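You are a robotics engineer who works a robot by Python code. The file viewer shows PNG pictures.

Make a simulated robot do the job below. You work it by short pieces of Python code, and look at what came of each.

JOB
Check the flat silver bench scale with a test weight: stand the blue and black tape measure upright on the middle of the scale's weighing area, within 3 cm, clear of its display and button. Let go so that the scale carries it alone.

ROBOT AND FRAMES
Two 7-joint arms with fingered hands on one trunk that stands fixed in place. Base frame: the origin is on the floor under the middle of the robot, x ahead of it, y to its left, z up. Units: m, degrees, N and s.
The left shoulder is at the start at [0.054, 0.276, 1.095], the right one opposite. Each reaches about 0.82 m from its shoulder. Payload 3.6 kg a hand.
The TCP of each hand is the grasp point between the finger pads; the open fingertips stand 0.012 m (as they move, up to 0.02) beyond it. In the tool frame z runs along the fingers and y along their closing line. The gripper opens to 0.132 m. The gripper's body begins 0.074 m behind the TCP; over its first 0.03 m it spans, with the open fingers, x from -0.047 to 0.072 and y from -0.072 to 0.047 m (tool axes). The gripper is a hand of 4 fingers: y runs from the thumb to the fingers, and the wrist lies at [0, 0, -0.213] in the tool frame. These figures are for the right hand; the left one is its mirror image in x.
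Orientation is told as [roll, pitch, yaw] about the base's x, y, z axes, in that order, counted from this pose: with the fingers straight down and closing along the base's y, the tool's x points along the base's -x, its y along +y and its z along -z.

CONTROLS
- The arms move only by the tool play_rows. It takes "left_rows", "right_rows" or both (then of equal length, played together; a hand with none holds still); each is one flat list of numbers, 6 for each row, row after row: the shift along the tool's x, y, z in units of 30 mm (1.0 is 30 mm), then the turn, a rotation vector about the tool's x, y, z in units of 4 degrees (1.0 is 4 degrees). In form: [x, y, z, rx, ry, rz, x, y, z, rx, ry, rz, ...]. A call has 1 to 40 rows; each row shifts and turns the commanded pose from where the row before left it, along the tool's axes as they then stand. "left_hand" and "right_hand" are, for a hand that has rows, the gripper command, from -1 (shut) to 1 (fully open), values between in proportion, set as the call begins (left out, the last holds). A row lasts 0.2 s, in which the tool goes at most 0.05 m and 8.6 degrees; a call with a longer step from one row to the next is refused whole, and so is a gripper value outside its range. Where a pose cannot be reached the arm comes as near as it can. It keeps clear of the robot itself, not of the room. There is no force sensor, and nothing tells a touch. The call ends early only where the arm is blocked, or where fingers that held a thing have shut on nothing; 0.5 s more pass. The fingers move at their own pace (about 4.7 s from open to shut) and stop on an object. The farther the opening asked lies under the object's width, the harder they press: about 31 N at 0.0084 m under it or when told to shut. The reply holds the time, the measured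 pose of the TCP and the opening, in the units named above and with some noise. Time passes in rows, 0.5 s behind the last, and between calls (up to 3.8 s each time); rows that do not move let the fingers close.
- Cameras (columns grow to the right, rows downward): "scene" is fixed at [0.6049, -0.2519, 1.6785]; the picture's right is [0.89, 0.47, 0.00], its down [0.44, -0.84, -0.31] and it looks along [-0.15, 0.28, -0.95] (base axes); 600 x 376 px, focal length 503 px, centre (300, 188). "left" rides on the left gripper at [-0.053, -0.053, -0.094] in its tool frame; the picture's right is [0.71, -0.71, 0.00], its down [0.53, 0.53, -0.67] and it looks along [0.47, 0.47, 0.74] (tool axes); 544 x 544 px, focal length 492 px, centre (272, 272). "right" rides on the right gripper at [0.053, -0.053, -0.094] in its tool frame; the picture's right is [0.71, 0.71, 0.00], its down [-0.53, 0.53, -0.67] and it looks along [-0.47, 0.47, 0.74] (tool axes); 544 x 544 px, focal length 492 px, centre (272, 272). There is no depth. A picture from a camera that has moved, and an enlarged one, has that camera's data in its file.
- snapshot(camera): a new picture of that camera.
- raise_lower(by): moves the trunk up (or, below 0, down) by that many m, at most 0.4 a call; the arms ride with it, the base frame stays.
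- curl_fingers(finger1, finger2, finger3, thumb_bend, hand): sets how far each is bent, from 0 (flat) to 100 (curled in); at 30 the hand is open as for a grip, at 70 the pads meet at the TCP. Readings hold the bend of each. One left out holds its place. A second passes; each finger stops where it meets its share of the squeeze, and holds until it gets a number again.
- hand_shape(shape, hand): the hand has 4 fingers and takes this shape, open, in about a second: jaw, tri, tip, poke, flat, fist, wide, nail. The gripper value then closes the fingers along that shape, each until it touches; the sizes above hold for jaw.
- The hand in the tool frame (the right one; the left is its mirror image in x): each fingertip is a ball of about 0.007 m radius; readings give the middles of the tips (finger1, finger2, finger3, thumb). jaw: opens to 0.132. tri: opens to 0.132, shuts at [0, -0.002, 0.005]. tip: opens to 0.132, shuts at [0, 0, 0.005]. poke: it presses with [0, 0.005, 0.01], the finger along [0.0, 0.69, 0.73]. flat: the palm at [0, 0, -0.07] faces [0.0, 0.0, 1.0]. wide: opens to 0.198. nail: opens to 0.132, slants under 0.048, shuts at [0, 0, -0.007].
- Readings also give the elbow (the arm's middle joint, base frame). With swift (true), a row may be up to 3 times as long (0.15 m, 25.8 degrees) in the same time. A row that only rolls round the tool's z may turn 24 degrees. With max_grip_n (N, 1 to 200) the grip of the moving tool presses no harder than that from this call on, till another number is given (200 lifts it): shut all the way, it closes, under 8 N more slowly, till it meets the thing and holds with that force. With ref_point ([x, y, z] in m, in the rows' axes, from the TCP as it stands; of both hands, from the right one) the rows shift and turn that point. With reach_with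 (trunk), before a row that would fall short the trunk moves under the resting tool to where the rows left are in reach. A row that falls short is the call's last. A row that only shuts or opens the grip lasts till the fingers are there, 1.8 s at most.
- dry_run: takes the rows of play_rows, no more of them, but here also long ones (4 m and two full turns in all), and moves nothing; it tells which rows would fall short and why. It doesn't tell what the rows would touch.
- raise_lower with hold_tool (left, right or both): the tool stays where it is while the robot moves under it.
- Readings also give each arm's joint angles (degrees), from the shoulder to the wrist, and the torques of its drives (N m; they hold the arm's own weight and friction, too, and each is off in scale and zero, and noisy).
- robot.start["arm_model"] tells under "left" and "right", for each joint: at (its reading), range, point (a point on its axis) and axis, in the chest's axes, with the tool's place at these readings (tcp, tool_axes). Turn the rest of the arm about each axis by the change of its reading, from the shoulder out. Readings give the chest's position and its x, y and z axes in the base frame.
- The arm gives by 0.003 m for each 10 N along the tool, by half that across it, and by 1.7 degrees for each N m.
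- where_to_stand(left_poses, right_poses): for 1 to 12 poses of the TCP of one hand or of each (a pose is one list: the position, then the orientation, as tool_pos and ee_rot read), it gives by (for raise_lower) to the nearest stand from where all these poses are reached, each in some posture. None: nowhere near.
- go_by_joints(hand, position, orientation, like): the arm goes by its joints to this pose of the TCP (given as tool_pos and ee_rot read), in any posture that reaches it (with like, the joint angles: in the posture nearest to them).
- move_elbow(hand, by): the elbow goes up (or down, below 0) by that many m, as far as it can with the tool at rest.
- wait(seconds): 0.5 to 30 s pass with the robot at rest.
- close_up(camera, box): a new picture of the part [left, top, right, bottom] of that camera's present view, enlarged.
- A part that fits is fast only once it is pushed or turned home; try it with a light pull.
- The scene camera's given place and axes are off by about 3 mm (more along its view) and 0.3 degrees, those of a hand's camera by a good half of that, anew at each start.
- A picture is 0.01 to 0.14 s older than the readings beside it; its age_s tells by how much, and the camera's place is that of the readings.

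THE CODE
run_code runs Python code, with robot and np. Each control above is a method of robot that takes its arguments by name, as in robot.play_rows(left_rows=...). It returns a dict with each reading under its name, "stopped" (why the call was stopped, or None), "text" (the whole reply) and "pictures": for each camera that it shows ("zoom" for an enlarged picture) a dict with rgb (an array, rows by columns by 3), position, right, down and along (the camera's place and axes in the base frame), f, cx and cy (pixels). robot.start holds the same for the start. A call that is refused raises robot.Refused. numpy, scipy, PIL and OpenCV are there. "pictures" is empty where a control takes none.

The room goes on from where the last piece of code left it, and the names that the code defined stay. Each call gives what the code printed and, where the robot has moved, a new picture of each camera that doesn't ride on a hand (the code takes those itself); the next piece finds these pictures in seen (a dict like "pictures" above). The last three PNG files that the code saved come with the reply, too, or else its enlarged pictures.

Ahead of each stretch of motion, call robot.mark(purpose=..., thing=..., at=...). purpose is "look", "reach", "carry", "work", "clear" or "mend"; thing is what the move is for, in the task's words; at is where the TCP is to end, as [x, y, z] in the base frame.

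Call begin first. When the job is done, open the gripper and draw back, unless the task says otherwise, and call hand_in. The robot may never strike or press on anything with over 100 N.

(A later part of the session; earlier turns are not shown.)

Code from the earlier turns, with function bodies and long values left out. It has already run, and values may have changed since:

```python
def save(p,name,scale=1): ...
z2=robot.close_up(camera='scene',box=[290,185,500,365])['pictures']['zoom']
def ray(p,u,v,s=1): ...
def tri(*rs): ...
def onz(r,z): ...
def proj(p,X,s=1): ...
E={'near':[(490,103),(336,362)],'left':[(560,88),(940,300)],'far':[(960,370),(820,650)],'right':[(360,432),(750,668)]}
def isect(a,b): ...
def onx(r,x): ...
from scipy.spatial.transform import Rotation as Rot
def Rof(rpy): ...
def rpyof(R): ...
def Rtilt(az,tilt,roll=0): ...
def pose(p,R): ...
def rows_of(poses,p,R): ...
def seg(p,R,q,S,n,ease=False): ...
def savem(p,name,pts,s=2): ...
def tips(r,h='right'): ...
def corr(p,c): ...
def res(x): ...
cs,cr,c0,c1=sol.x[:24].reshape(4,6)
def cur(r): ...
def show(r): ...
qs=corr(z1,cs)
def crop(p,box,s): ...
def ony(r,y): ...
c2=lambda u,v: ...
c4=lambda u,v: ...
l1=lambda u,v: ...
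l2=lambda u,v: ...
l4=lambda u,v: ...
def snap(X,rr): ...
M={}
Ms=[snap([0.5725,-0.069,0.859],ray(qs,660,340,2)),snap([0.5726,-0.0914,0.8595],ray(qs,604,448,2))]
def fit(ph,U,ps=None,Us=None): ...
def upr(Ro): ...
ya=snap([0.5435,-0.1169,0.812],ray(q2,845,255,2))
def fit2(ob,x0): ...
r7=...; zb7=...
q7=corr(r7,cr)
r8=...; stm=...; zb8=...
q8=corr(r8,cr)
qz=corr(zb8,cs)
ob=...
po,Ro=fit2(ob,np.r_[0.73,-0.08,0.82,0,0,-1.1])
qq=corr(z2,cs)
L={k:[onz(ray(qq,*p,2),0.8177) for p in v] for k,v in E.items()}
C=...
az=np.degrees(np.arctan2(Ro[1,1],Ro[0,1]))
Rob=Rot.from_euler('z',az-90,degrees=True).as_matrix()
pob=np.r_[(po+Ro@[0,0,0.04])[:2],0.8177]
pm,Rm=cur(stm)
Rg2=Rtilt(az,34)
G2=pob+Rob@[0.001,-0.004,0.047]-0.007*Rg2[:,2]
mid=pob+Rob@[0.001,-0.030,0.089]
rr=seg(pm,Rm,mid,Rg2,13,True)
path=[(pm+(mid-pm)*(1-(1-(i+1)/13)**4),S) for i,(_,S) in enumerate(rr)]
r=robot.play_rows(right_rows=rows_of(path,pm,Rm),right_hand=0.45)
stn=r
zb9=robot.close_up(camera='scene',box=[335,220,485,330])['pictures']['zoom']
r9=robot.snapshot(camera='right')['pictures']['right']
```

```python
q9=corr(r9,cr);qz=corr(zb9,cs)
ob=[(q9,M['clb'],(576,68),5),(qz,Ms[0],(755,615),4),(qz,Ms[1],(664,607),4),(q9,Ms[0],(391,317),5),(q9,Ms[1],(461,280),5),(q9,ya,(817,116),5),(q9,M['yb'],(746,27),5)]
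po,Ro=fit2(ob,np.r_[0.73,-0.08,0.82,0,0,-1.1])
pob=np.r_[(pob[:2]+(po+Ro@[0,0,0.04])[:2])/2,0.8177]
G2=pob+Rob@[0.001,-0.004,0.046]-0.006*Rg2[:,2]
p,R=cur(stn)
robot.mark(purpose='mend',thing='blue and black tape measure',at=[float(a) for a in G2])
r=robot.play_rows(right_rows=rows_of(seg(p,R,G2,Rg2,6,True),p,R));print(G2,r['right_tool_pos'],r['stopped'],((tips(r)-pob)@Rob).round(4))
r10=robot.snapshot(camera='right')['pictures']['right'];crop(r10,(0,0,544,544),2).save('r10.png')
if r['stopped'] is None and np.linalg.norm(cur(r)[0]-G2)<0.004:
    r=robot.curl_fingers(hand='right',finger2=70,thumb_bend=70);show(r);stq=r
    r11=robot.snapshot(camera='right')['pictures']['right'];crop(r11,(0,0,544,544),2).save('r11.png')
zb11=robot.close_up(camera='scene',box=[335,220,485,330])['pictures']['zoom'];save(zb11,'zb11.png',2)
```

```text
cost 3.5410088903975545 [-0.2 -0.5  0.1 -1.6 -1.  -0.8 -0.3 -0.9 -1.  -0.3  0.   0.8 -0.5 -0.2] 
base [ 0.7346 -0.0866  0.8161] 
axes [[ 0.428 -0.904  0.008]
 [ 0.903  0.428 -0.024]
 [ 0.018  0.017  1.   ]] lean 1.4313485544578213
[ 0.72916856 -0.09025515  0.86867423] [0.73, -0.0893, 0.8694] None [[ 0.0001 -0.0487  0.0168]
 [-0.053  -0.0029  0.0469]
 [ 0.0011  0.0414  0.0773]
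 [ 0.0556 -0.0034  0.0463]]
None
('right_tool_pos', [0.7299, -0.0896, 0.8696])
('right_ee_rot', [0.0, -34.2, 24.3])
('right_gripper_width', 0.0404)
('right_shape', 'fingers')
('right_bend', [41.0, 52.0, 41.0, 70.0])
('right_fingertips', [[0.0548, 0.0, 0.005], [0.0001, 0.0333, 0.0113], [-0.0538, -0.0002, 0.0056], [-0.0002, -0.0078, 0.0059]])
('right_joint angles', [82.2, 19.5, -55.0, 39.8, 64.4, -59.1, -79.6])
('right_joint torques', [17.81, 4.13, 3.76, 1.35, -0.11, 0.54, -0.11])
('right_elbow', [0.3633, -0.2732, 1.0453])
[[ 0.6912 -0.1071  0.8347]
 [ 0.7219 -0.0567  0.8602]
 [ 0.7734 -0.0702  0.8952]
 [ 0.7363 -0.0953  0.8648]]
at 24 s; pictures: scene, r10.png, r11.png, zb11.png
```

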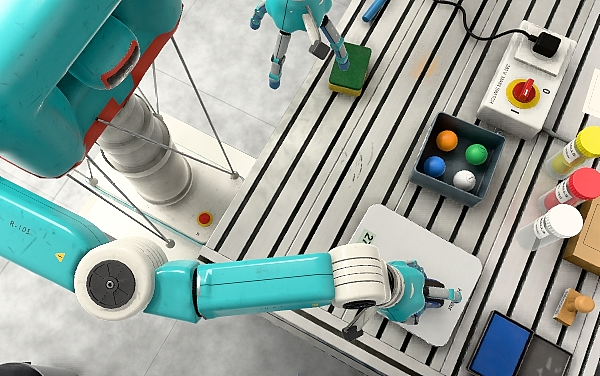

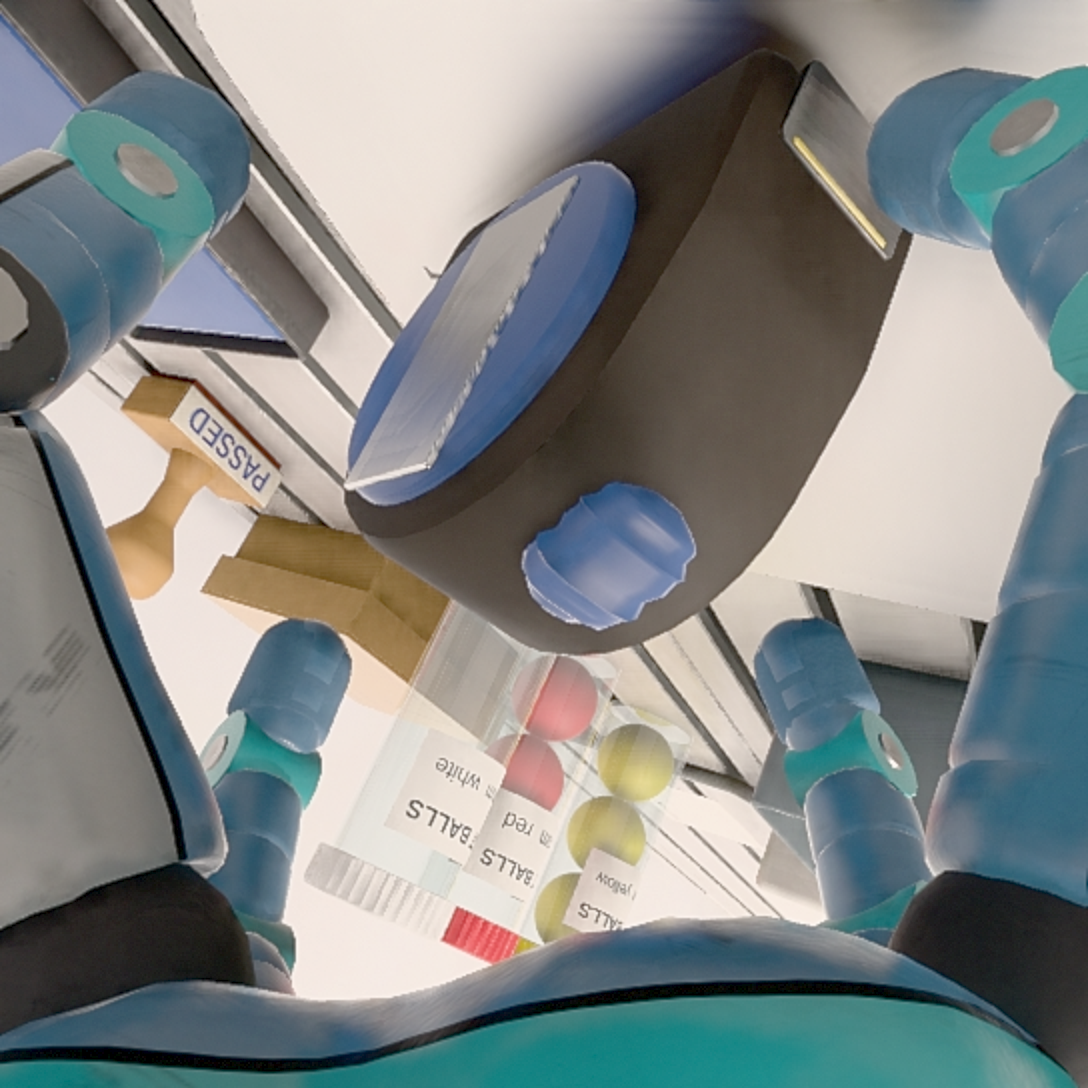

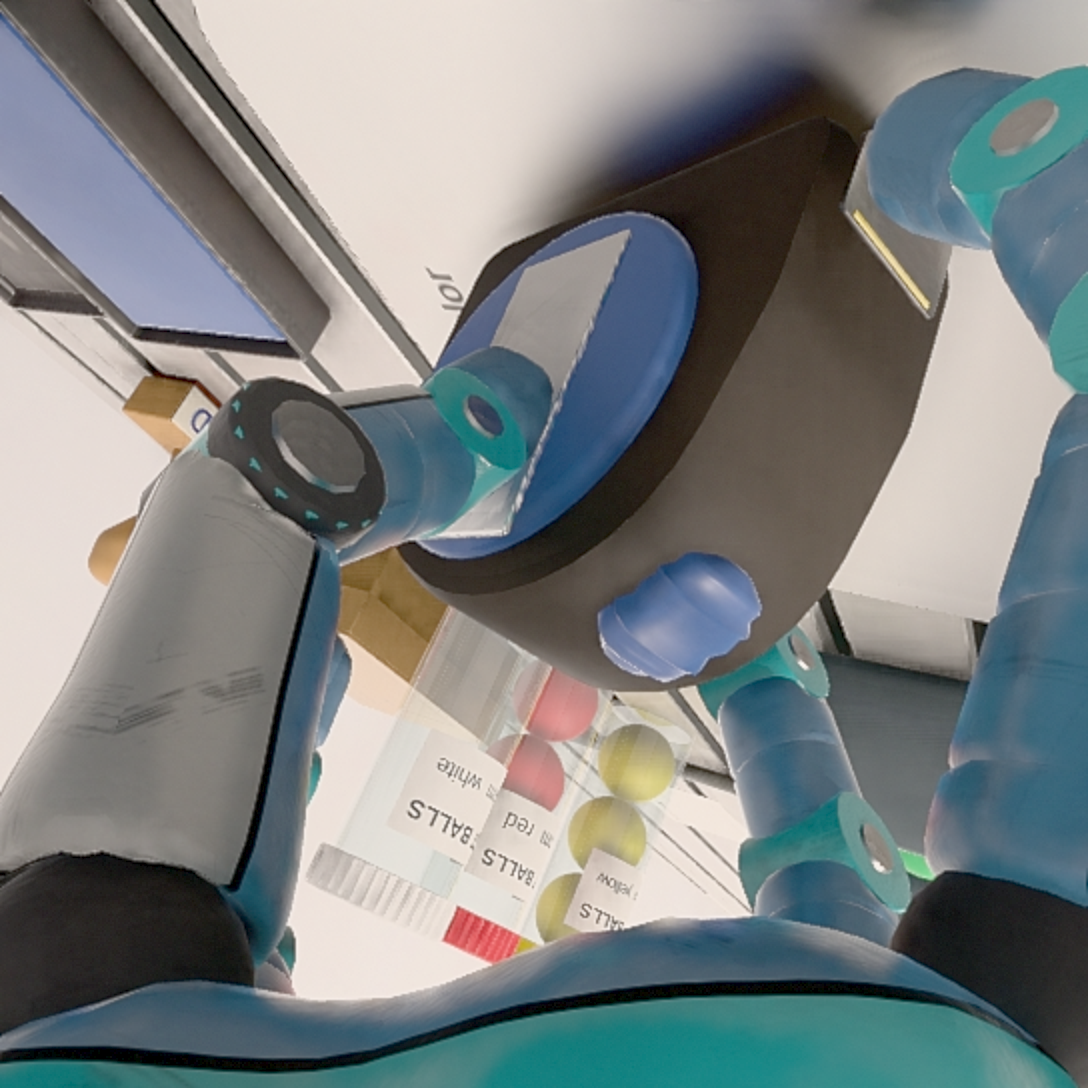

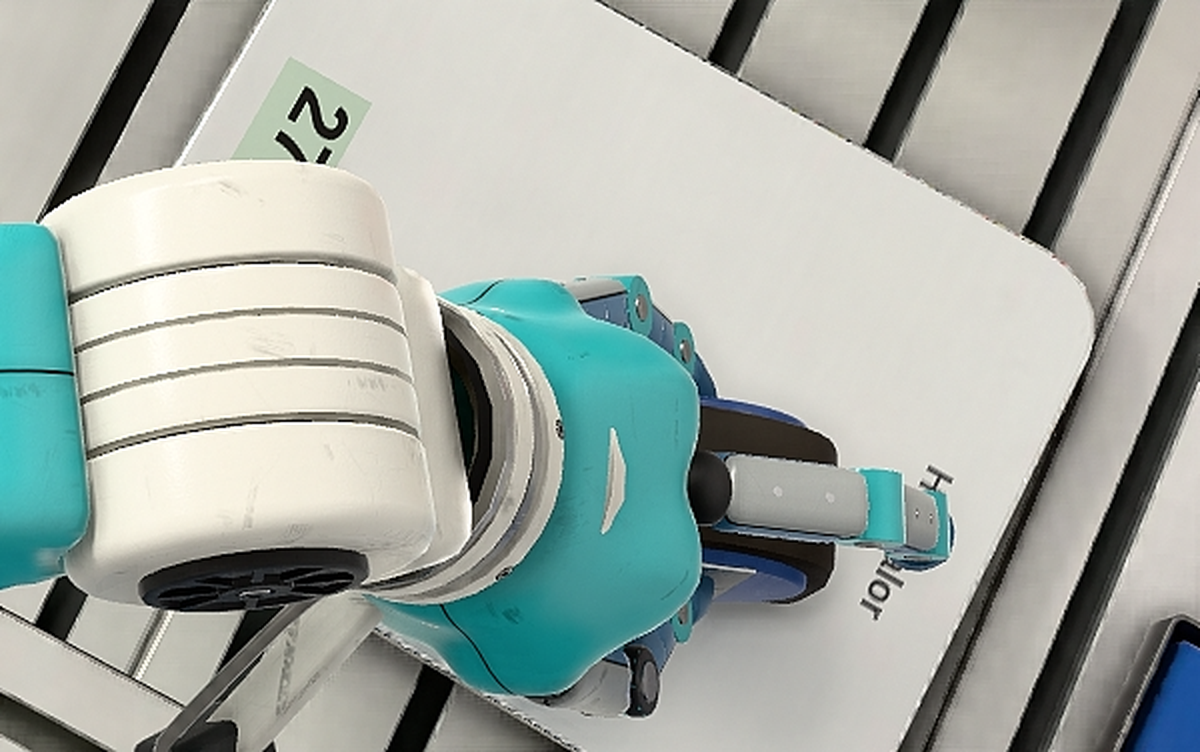

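```python
r=robot.wait(seconds=0.5);show(r);stq=r
r12=robot.snapshot(camera='right')['pictures']['right'];crop(r12,(0,0,544,544),2).save('r12.png')
zb12=robot.close_up(camera='scene',box=[335,220,485,330])['pictures']['zoom'];save(zb12,'zb12.png',2)
```

```text
None
('right_tool_pos', [0.7299, -0.0891, 0.8696])
('right_ee_rot', [0.1, -34.2, 24.3])
('right_gripper_width', 0.0403)
('right_shape', 'fingers')
('right_bend', [41.0, 50.0, 41.0, 73.0])
('right_fingertips', [[0.0548, 0.0, 0.005], [-0.0003, 0.0368, 0.0119], [-0.0538, -0.0002, 0.0056], [0.0003, -0.0022, 0.0032]])
('right_joint angles', [82.3, 19.4, -55.0, 39.8, 64.4, -59.1, -79.7])
('right_joint torques', [17.69, 3.77, 2.97, 0.36, -0.29, 0.58, -0.12])
('right_elbow', [0.3633, -0.2732, 1.0453])
[[ 0.6911 -0.1066  0.8347]
 [ 0.721  -0.0527  0.86  ]
 [ 0.7734 -0.0697  0.8952]
 [ 0.7322 -0.0905  0.8668]]
at 25 s; pictures: scene, r12.png, zb12.png
```

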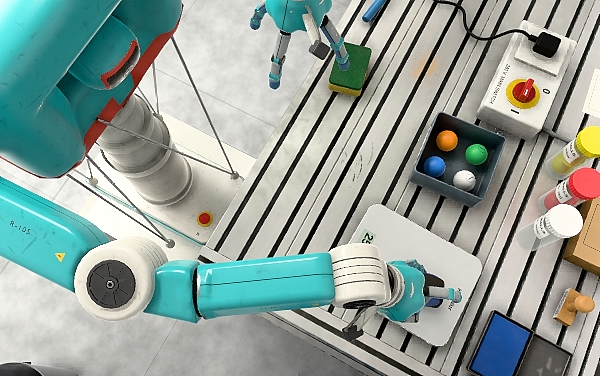

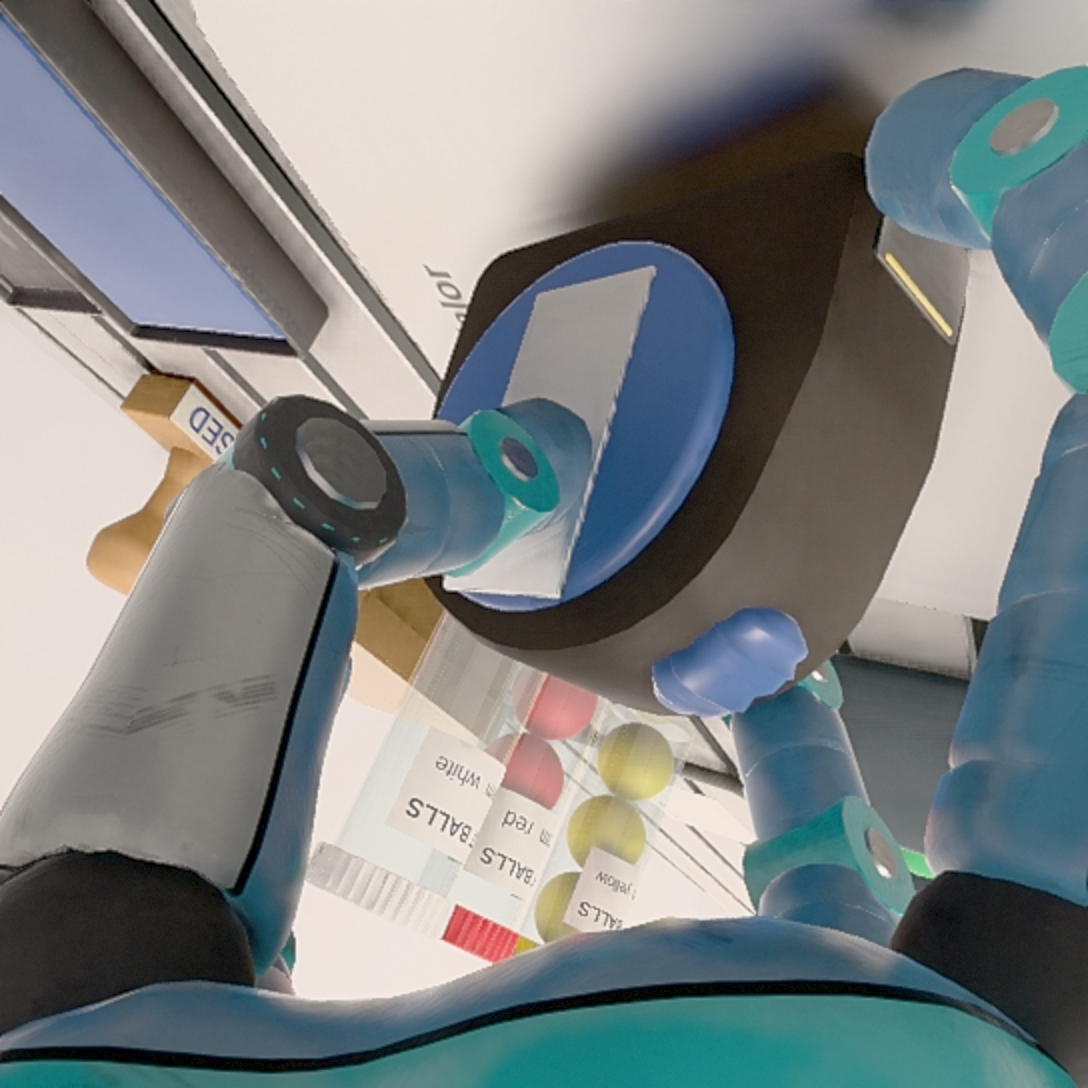

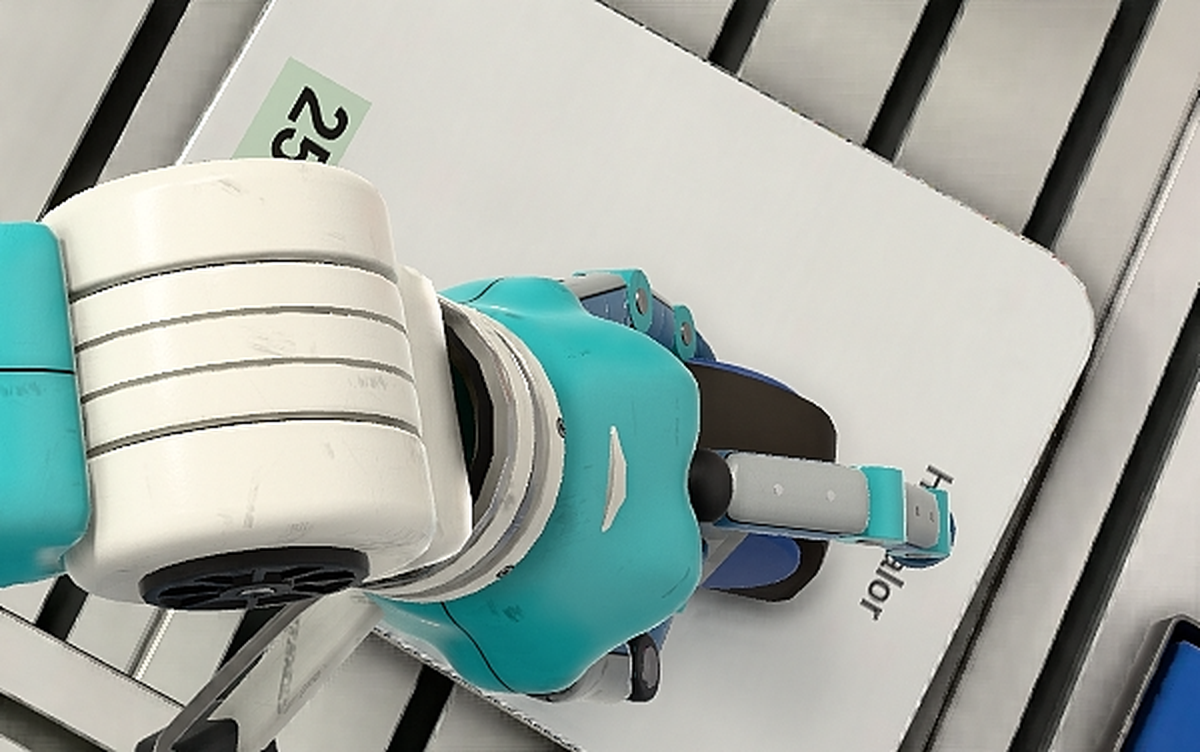

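```python
qa=corr(r11,cr);qz=corr(zb11,cs)
CF=[0.5726,-0.0685,0.8155]
ob=[(qa,M['clb'],(630,230),5),(qa,CF,(526,268),5),(qz,Ms[0],(756,571),4),(qa,Ms[1],(506,535),5),(qa,ya,(929,306),5),(qa,M['yb'],(855,212),5)]
fit2(ob,np.r_[0.73,-0.08,0.82,0,0,-1.1])
qa=corr(r12,cr);qz=corr(zb12,cs)
ob=[(qa,M['clb'],(654,267),5),(qa,CF,(537,294),5),(qa,Ms[0],(445,588),5),(qa,Ms[1],(560,598),5),(qa,ya,(950,333),5),(qa,M['yb'],(887,256),5)]
po,Ro=fit2(ob,np.r_[0.73,-0.08,0.82,0,0,-1.1])
for c in [(-.014,-.03,0),(.014,-.03,0),(-.014,.03,0),(.014,.03,0),(0,0,0.034)]:print(c,(po+Ro@c).round(4))
print('tips in object frame',((tips(stq)-po)@Ro).round(4))
r13=robot.snapshot(camera='right')['pictures']['right'];crop(r13,(0,0,544,544),2).save('r13.png')
```

```text
cost 6.92926354507616 [-0.  -0.5 -0.4 -0.7 -1.7 -2.7 -1.1 -0.7 -0.4  0.9 -0.2  0.1] 
base [ 0.7307 -0.0798  0.818 ] 
axes [[ 0.34  -0.938  0.07 ]
 [ 0.941  0.338 -0.03 ]
 [ 0.004  0.076  0.997]] lean 4.364843563623499
cost 0.6994470970023889 [-0.1  0.1 -0.4  0.3  0.2 -0.8  0.1  0.4  0.2  0.4  0.  -0.4] 
base [ 0.7289 -0.0792  0.8204] 
axes [[ 0.27  -0.944  0.191]
 [ 0.962  0.273 -0.007]
 [-0.045  0.185  0.982]] lean 10.995687091548442
(-0.014, -0.03, 0) [ 0.6963 -0.0742  0.818 ]
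(0.014, -0.03, 0) [ 0.7038 -0.1006  0.8233]
(-0.014, 0.03, 0) [ 0.754  -0.0578  0.8175]
(0.014, 0.03, 0) [ 0.7615 -0.0842  0.8229]
(0, 0, 0.034) [ 0.7273 -0.0729  0.8538]
tips in object frame [[ 0.0184 -0.0439  0.0106]
 [-0.0196 -0.0006  0.0441]
 [ 0.0173  0.0449  0.0732]
 [ 0.0204 -0.0002  0.0433]]
at 25 s; pictures: r13.png
```

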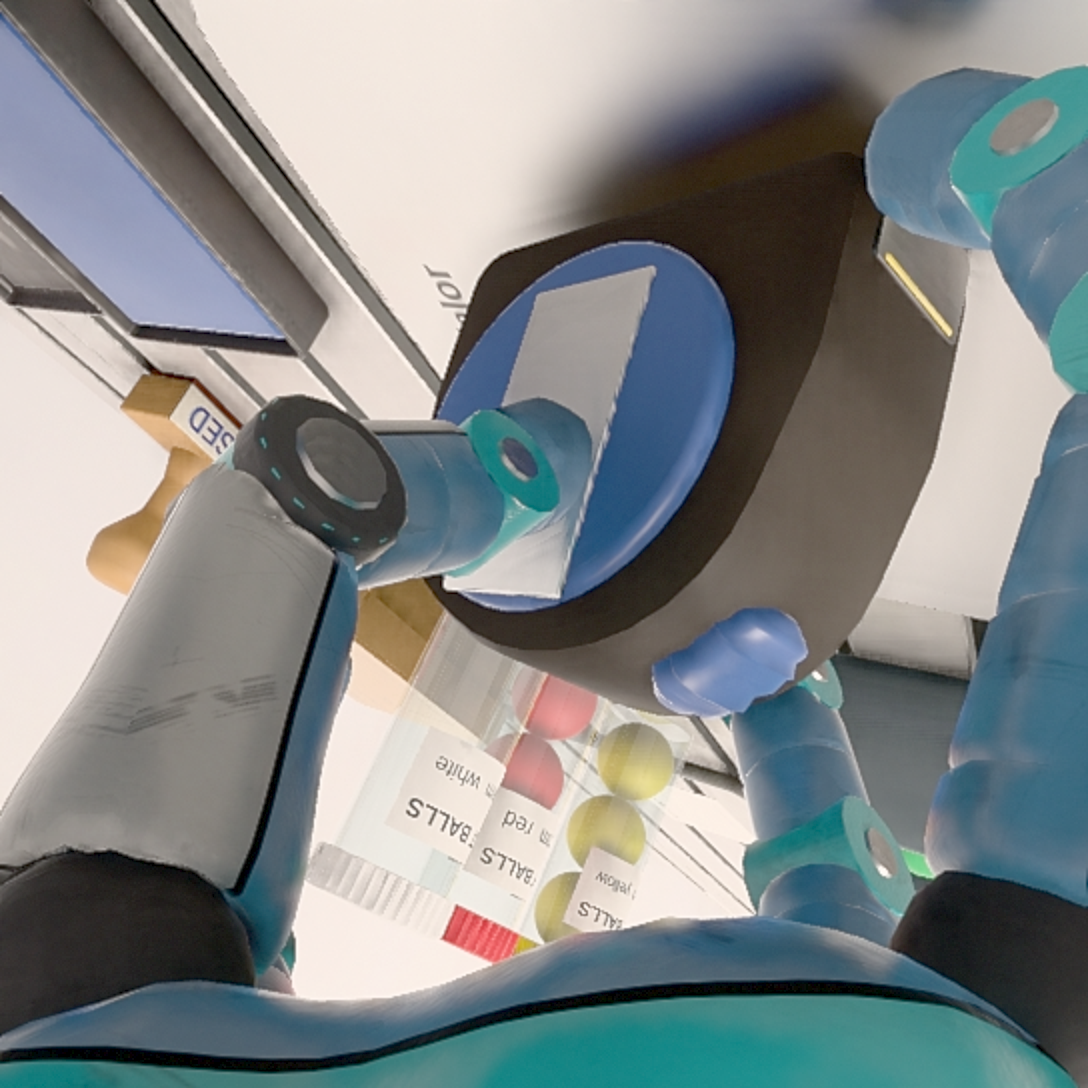

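```python
pq,Rq=cur(stq)
rv=Rot.from_matrix(upr(Ro)).as_rotvec()*0.85
T=np.array([0.709,-0.052,0.8181])
n=11;path=[]
for i in range(1,n+1):
    u=np.clip((i-1.5)/(n-3),0,1);t=0.5-0.5*np.cos(np.pi*u)
    h=0.007*min(1,i/2,(n-i)/3)
    Q=Rot.from_rotvec(rv*t).as_matrix()
    path.append((po+(T-po)*t+[0,0,h]+Q@(pq-po),Q@Rq))
d=robot.dry_run(right_rows=rows_of(path,pq,Rq));print(d['text'],path[-1][0])
if 'every row is in reach' in d['text']:
    robot.mark(purpose='carry',thing='blue and black tape measure',at=[float(a) for a in path[-1][0]])
    r=robot.play_rows(right_rows=rows_of(path,pq,Rq));show(r);stt=r
    r14=robot.snapshot(camera='right')['pictures']['right'];crop(r14,(0,0,544,544),2).save('r14.png')
    zb14=robot.close_up(camera='scene',box=[335,220,485,330])['pictures']['zoom'];save(zb14,'zb14.png',2)
```

```text
every row is in reach
right fingertips at the last pose, as now bent (base frame): [[0.671, -0.082, 0.829], [0.702, -0.032, 0.861], [0.756, -0.054, 0.892], [0.714, -0.07, 0.862]] [ 0.71188533 -0.06953146  0.86503651]
None
('right_tool_pos', [0.7118, -0.0695, 0.8652])
('right_ee_rot', [11.7, -35.7, 17.9])
('right_gripper_width', 0.0404)
('right_shape', 'fingers')
('right_bend', [41.0, 51.0, 41.0, 70.0])
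('right_fingertips', [[0.0548, 0.0, 0.005], [0.0002, 0.0349, 0.0111], [-0.0538, -0.0002, 0.0056], [0.0, -0.0051, 0.0043]])
('right_joint angles', [77.7, 21.9, -51.0, 47.9, 67.2, -57.7, -75.8])
('right_joint torques', [16.38, 4.03, 3.39, 0.37, -0.2, 0.49, -0.09])
('right_elbow', [0.3591, -0.2941, 1.0237])
("right joints allow a turn about the tool's z of", [260.0, -100.0])
[[ 0.6719 -0.0813  0.8292]
 [ 0.7026 -0.0342  0.862 ]
 [ 0.7562 -0.0542  0.8921]
 [ 0.716  -0.0725  0.8609]]
at 27 s; pictures: scene, r14.png, zb14.png
```

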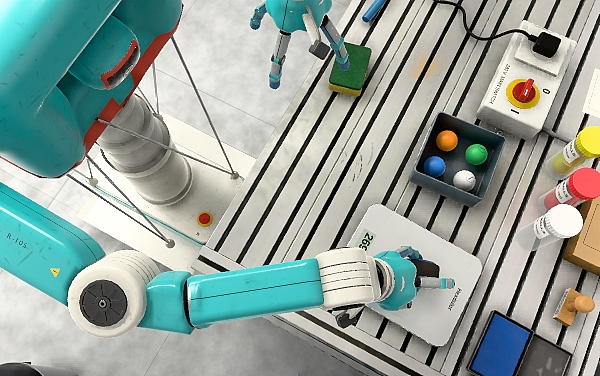

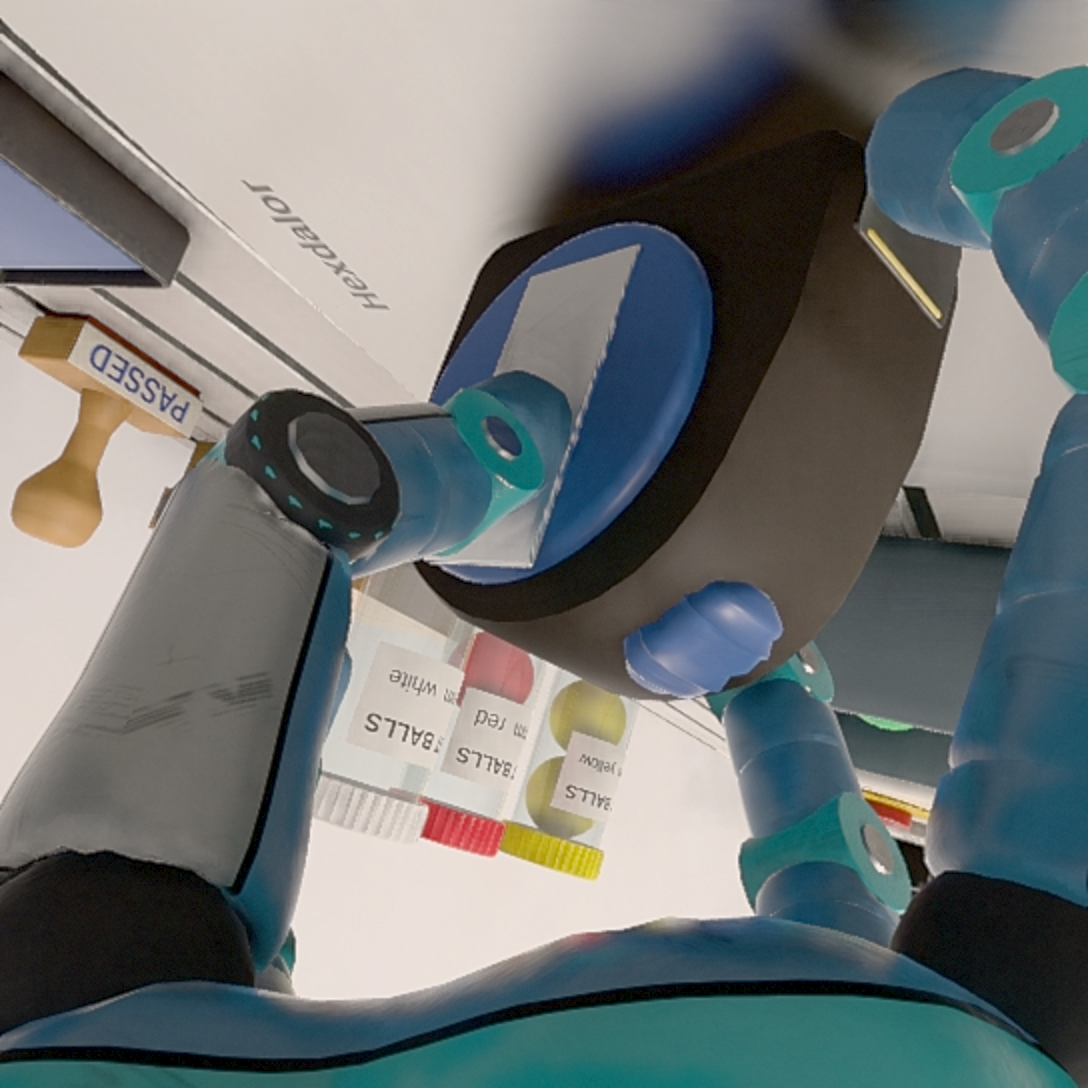

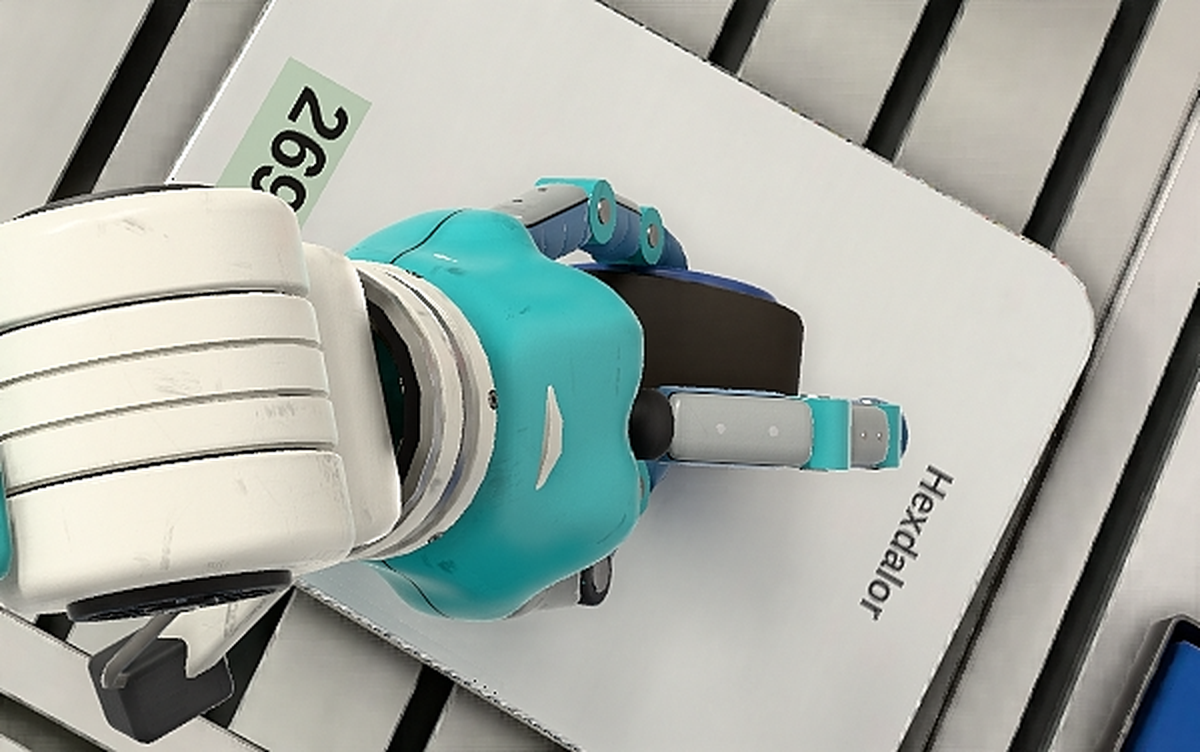

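```python
qa=corr(r14,cr)
ob=[(qa,M['clb'],(639,245),5),(qa,CF,(529,277),5),(qa,Ms[1],(531,566),5),(qa,ya,(939,318),5),(qa,M['yb'],(870,232),5)]
po,Ro=fit2(ob,np.r_[0.71,-0.05,0.82,0,0,-1.2])
if Ro[2,2]>np.cos(np.radians(6)) and np.linalg.norm(po[:2]-T[:2])<0.008:
    p,R=cur(stt);out=p+[-0.07,-0.03,0.12]
    robot.mark(purpose='clear',thing='blue and black tape measure',at=[float(a) for a in out])
    r=robot.curl_fingers(hand='right',finger2=36,thumb_bend=45);show(r);sto=r
    print(((tips(r)-po)@Ro).round(4))
    r15=robot.snapshot(camera='right')['pictures']['right'];crop(r15,(0,0,544,544),2).save('r15.png')
    zb15=robot.close_up(camera='scene',box=[335,220,485,330])['pictures']['zoom'];save(zb15,'zb15.png',2)
```

```text
cost 0.07559276130384122 [ 0.2  0.  -0.  -0.1 -0.   0.1 -0.   0.1 -0.2 -0.2] 
base [ 0.7116 -0.0524  0.8173] 
axes [[ 0.309 -0.951 -0.019]
 [ 0.951  0.309 -0.014]
 [ 0.019 -0.014  1.   ]] lean 1.3674273447567178
None
('right_tool_pos', [0.7098, -0.0694, 0.8655])
('right_ee_rot', [11.5, -35.5, 17.8])
('right_gripper_width', 0.0557)
('right_shape', 'fingers')
('right_bend', [41.0, 39.0, 41.0, 47.0])
('right_fingertips', [[0.0548, 0.0, 0.005], [-0.0001, 0.0587, 0.0072], [-0.0538, -0.0002, 0.0056], [-0.0001, -0.0436, 0.0065]])
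('right_joint angles', [77.5, 21.9, -51.1, 48.0, 67.2, -57.7, -75.7])
('right_joint torques', [17.44, 3.9, 3.57, 1.29, -0.19, 0.61, -0.11])
('right_elbow', [0.3589, -0.2941, 1.0229])
[[ 0.6697 -0.0812  0.8297]
 [ 0.6893 -0.0141  0.8693]
 [ 0.7543 -0.0542  0.8922]
 [ 0.7309 -0.1061  0.8533]]
[[ 0.0142 -0.0489  0.012 ]
 [-0.0444 -0.0101  0.0511]
 [ 0.0134  0.039   0.0758]
 [ 0.0564  0.0012  0.0371]]
at 28 s; pictures: scene, r15.png, zb15.png
```

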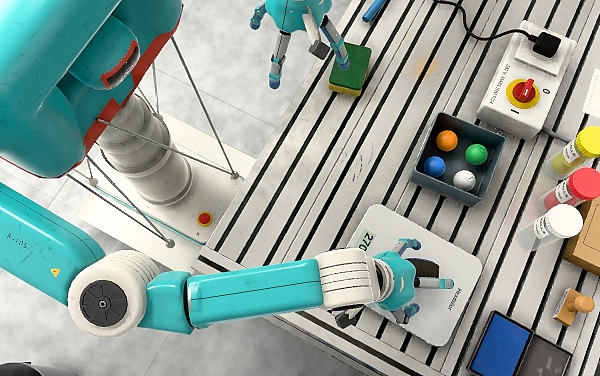

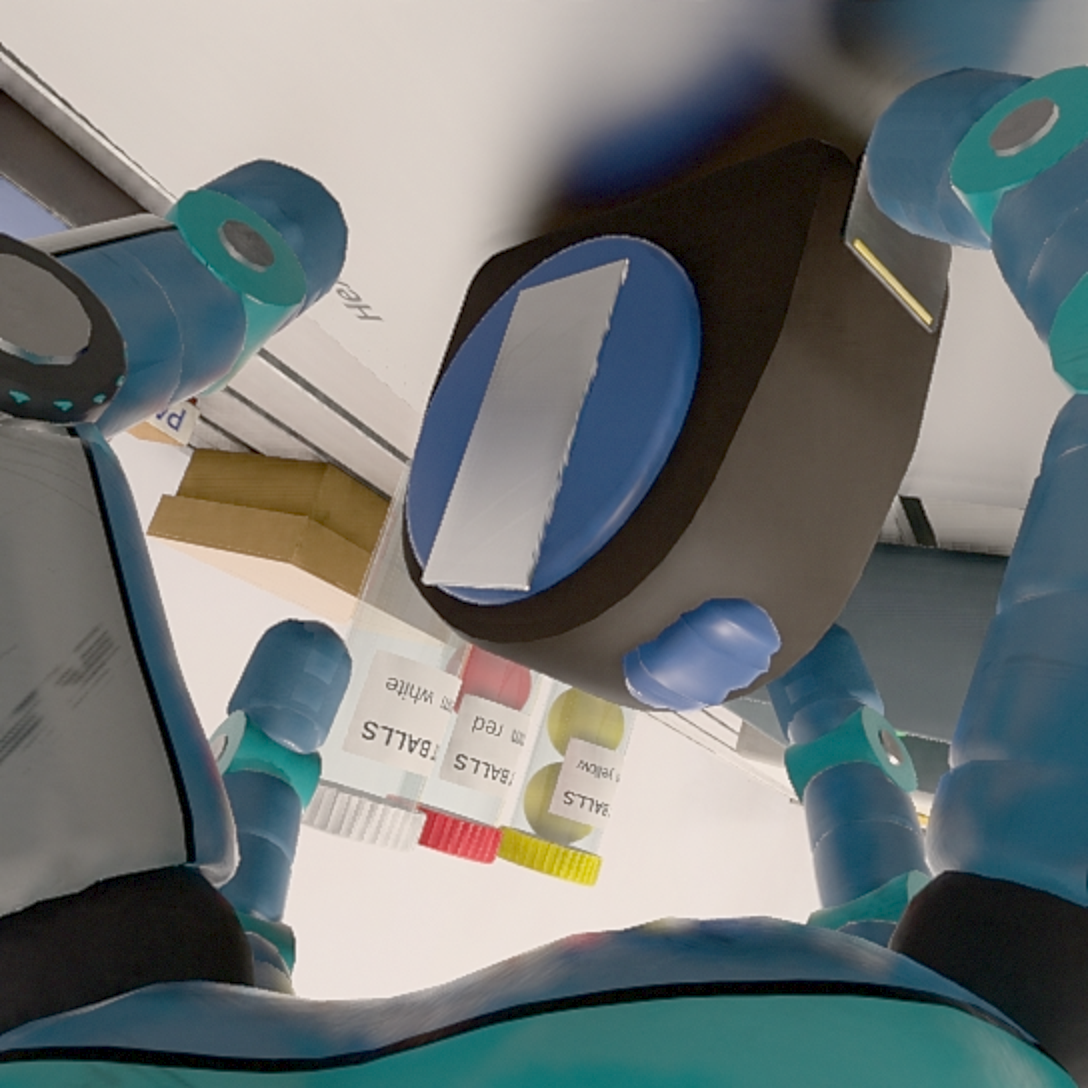

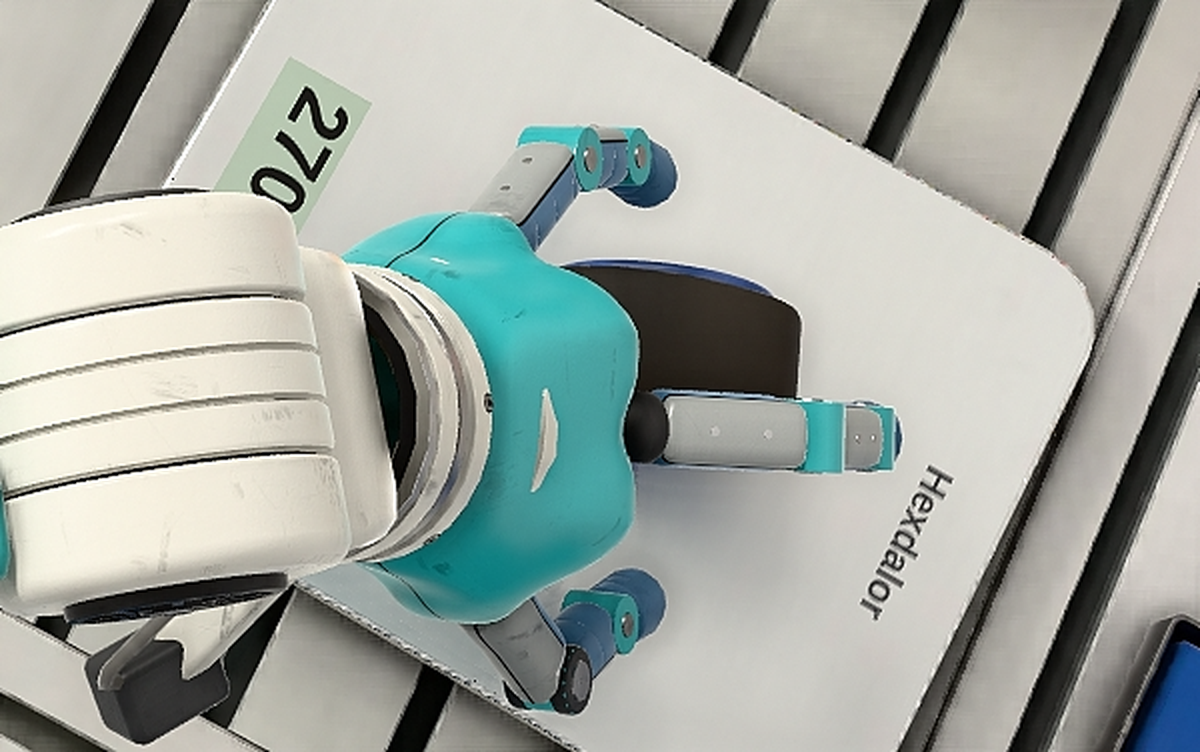

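```python
p,R=cur(sto)
a=p+[-0.033,-0.014,0.065];out=p+[-0.13,-0.10,0.15]
pa=seg(p,R,a,R,4,True);pb=seg(a,R,out,R,8,True)
d=robot.dry_run(right_rows=rows_of(pa+pb,p,R));print(d['text'])
if 'every row is in reach' in d['text']:
    robot.mark(purpose='clear',thing='blue and black tape measure',at=[float(x) for x in out])
    r=robot.play_rows(right_rows=rows_of(pa,p,R));print(r['stopped'])
    r=robot.play_rows(right_rows=rows_of(pb,a,R),right_hand=1);show(r)
zf=robot.close_up(camera='scene',box=[290,185,500,365])['pictures']['zoom'];save(zf,'zf.png',2)
rf=robot.snapshot(camera='right')['pictures']['right'];save(rf,'rf.png',2)
sf=robot.snapshot(camera='scene')['pictures']['scene'];save(sf,'sf.png',2)
```

```text
every row is in reach
right fingertips at the last pose, as now bent (base frame): [[0.542, -0.181, 0.979], [0.562, -0.115, 1.019], [0.626, -0.154, 1.042], [0.603, -0.207, 1.004]]
None
None
('right_tool_pos', [0.5827, -0.1693, 1.0159])
('right_ee_rot', [11.5, -35.6, 17.8])
('right_gripper_width', 0.1319)
('right_shape', 'jaw')
('right_bend', [30.0, 30.0, 30.0, 30.0])
('right_fingertips', [[0.0731, 0.0011, 0.0051], [0.0003, 0.0734, 0.0056], [-0.0728, -0.0005, 0.0045], [0.0004, -0.0729, 0.0055]])
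('right_joint angles', [74.2, 53.6, -41.9, 98.1, 76.0, -78.0, -55.3])
('right_joint torques', [13.73, 5.35, 5.46, -1.34, -0.27, 0.56, -0.13])
('right_elbow', [0.3134, -0.4539, 1.0725])
("right joints allow a turn about the tool's z of", [250.0, -120.0])
[[ 0.5281 -0.1846  0.9695]
 [ 0.5551 -0.1015  1.0232]
 [ 0.6414 -0.15    1.0546]
 [ 0.6149 -0.2328  0.9995]]
at 31 s; pictures: scene, zf.png, rf.png, sf.png
```

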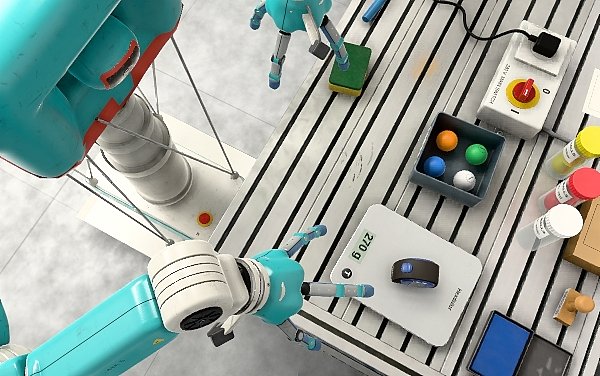

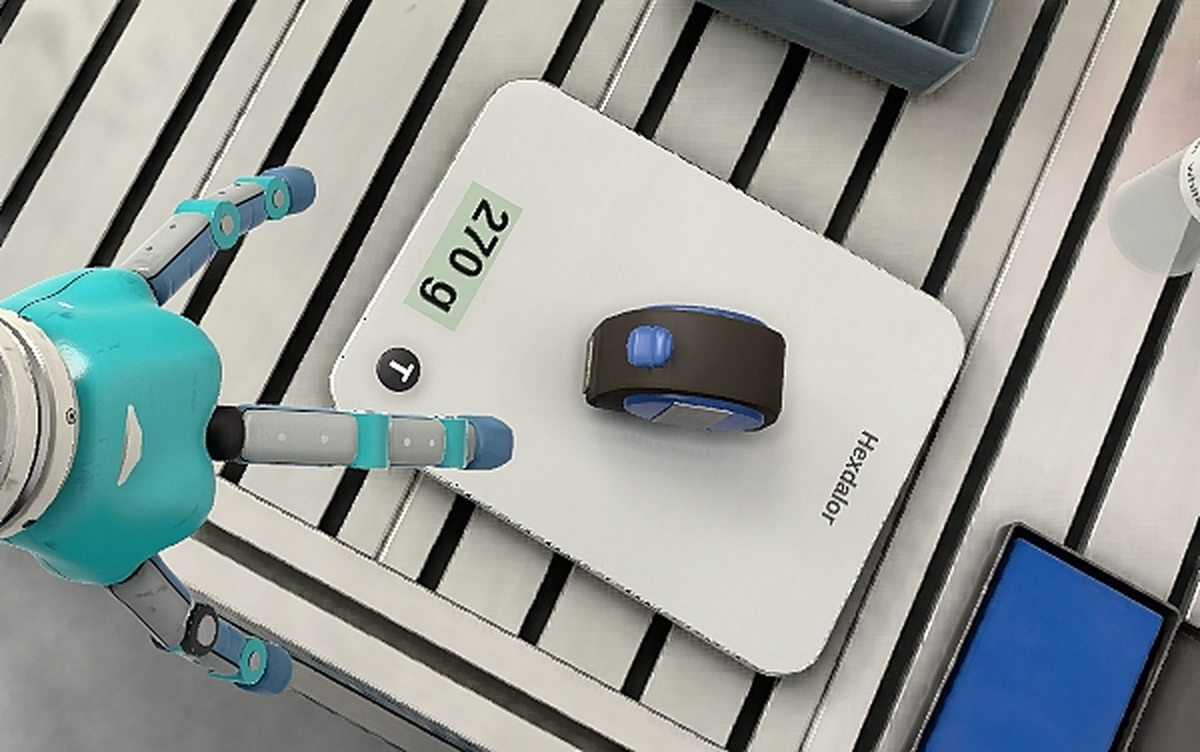

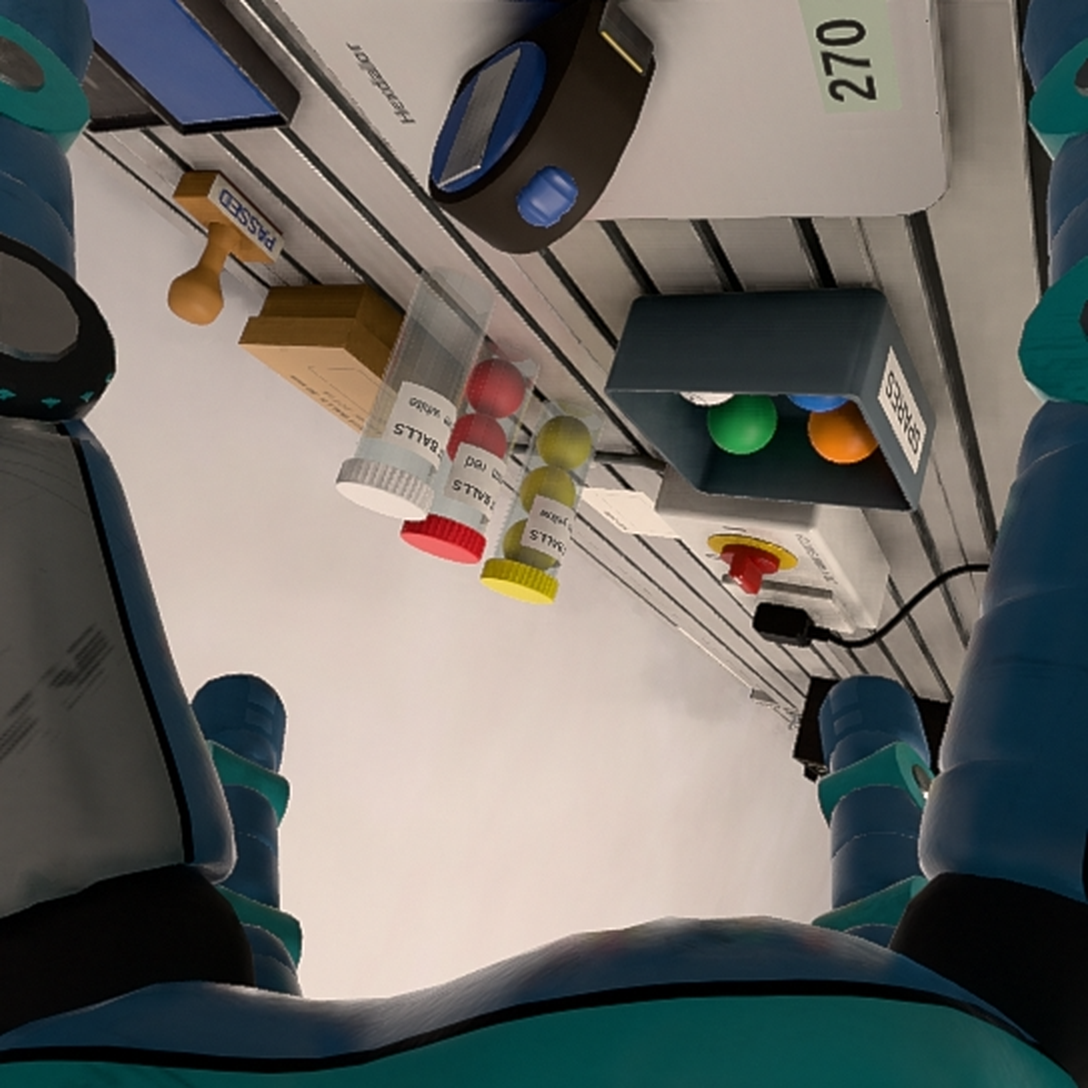

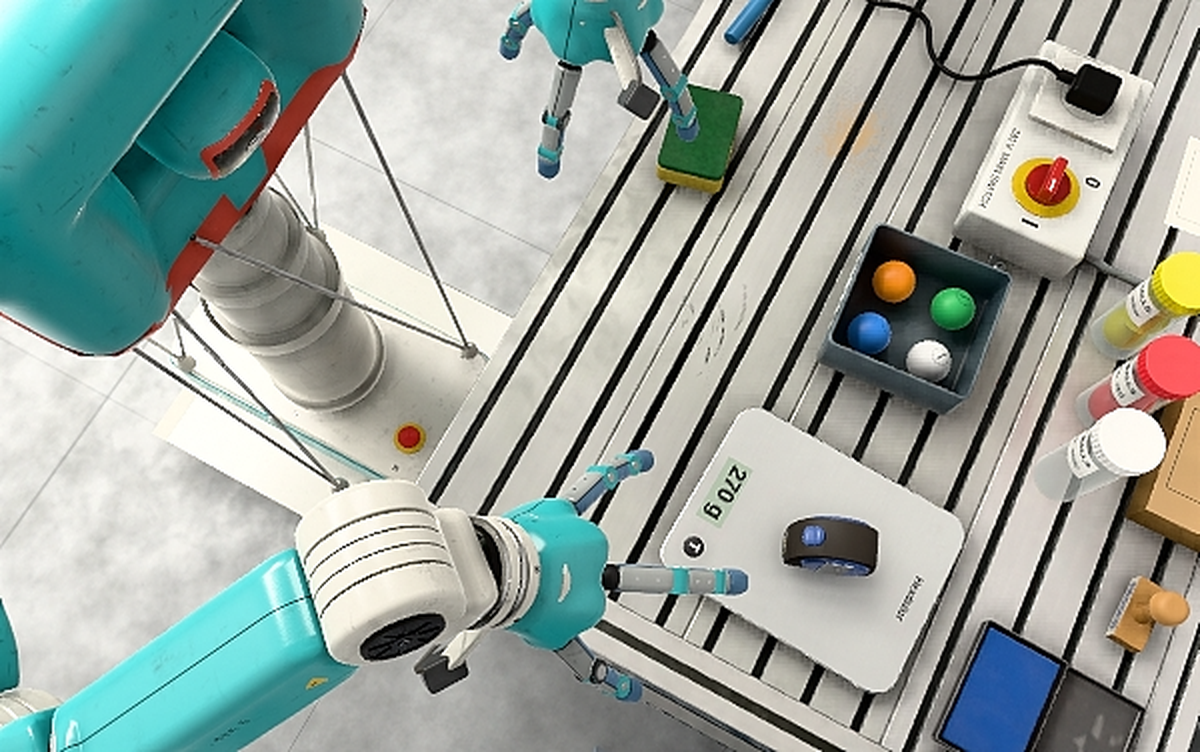

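```python
qa=corr(rf,cr);qz=corr(zf,cs)
ob=[(qa,M['clb'],(521,47),4),(qa,Ms[0],(441,183),4),(qa,Ms[1],(480,166),4),(qa,ya,(642,70),4),(qa,M['yb'],(603,33),4),(qz,Ms[0],(732,411),3),(qz,Ms[1],(677,400),3)]
po,Ro=fit2(ob,np.r_[0.71,-0.05,0.82,0,0,-1.2])
print('from plate middle',np.linalg.norm(po[:2]-C.mean(0)),'from middle of area behind display',np.linalg.norm(po[:2]-[0.719,-0.053]))
```

```text
cost 1.472002754728719 [ 0.1 -0.3 -0.4 -0.7 -0.6 -0.1 -0.4  0.5 -0.3 -0.2  0.  -0.9 -0.5 -0.5] 
base [ 0.7104 -0.0527  0.814 ] 
axes [[ 0.326 -0.945  0.024]
 [ 0.945  0.324 -0.054]
 [ 0.043  0.04   0.998]] lean 3.3583987713352883
from plate middle 0.009535159496548774 from middle of area behind display 0.008556468701295313
at 31 s; pictures: none, as the robot has not moved
```

Request:
hand_in()

```text
Handed in.
```

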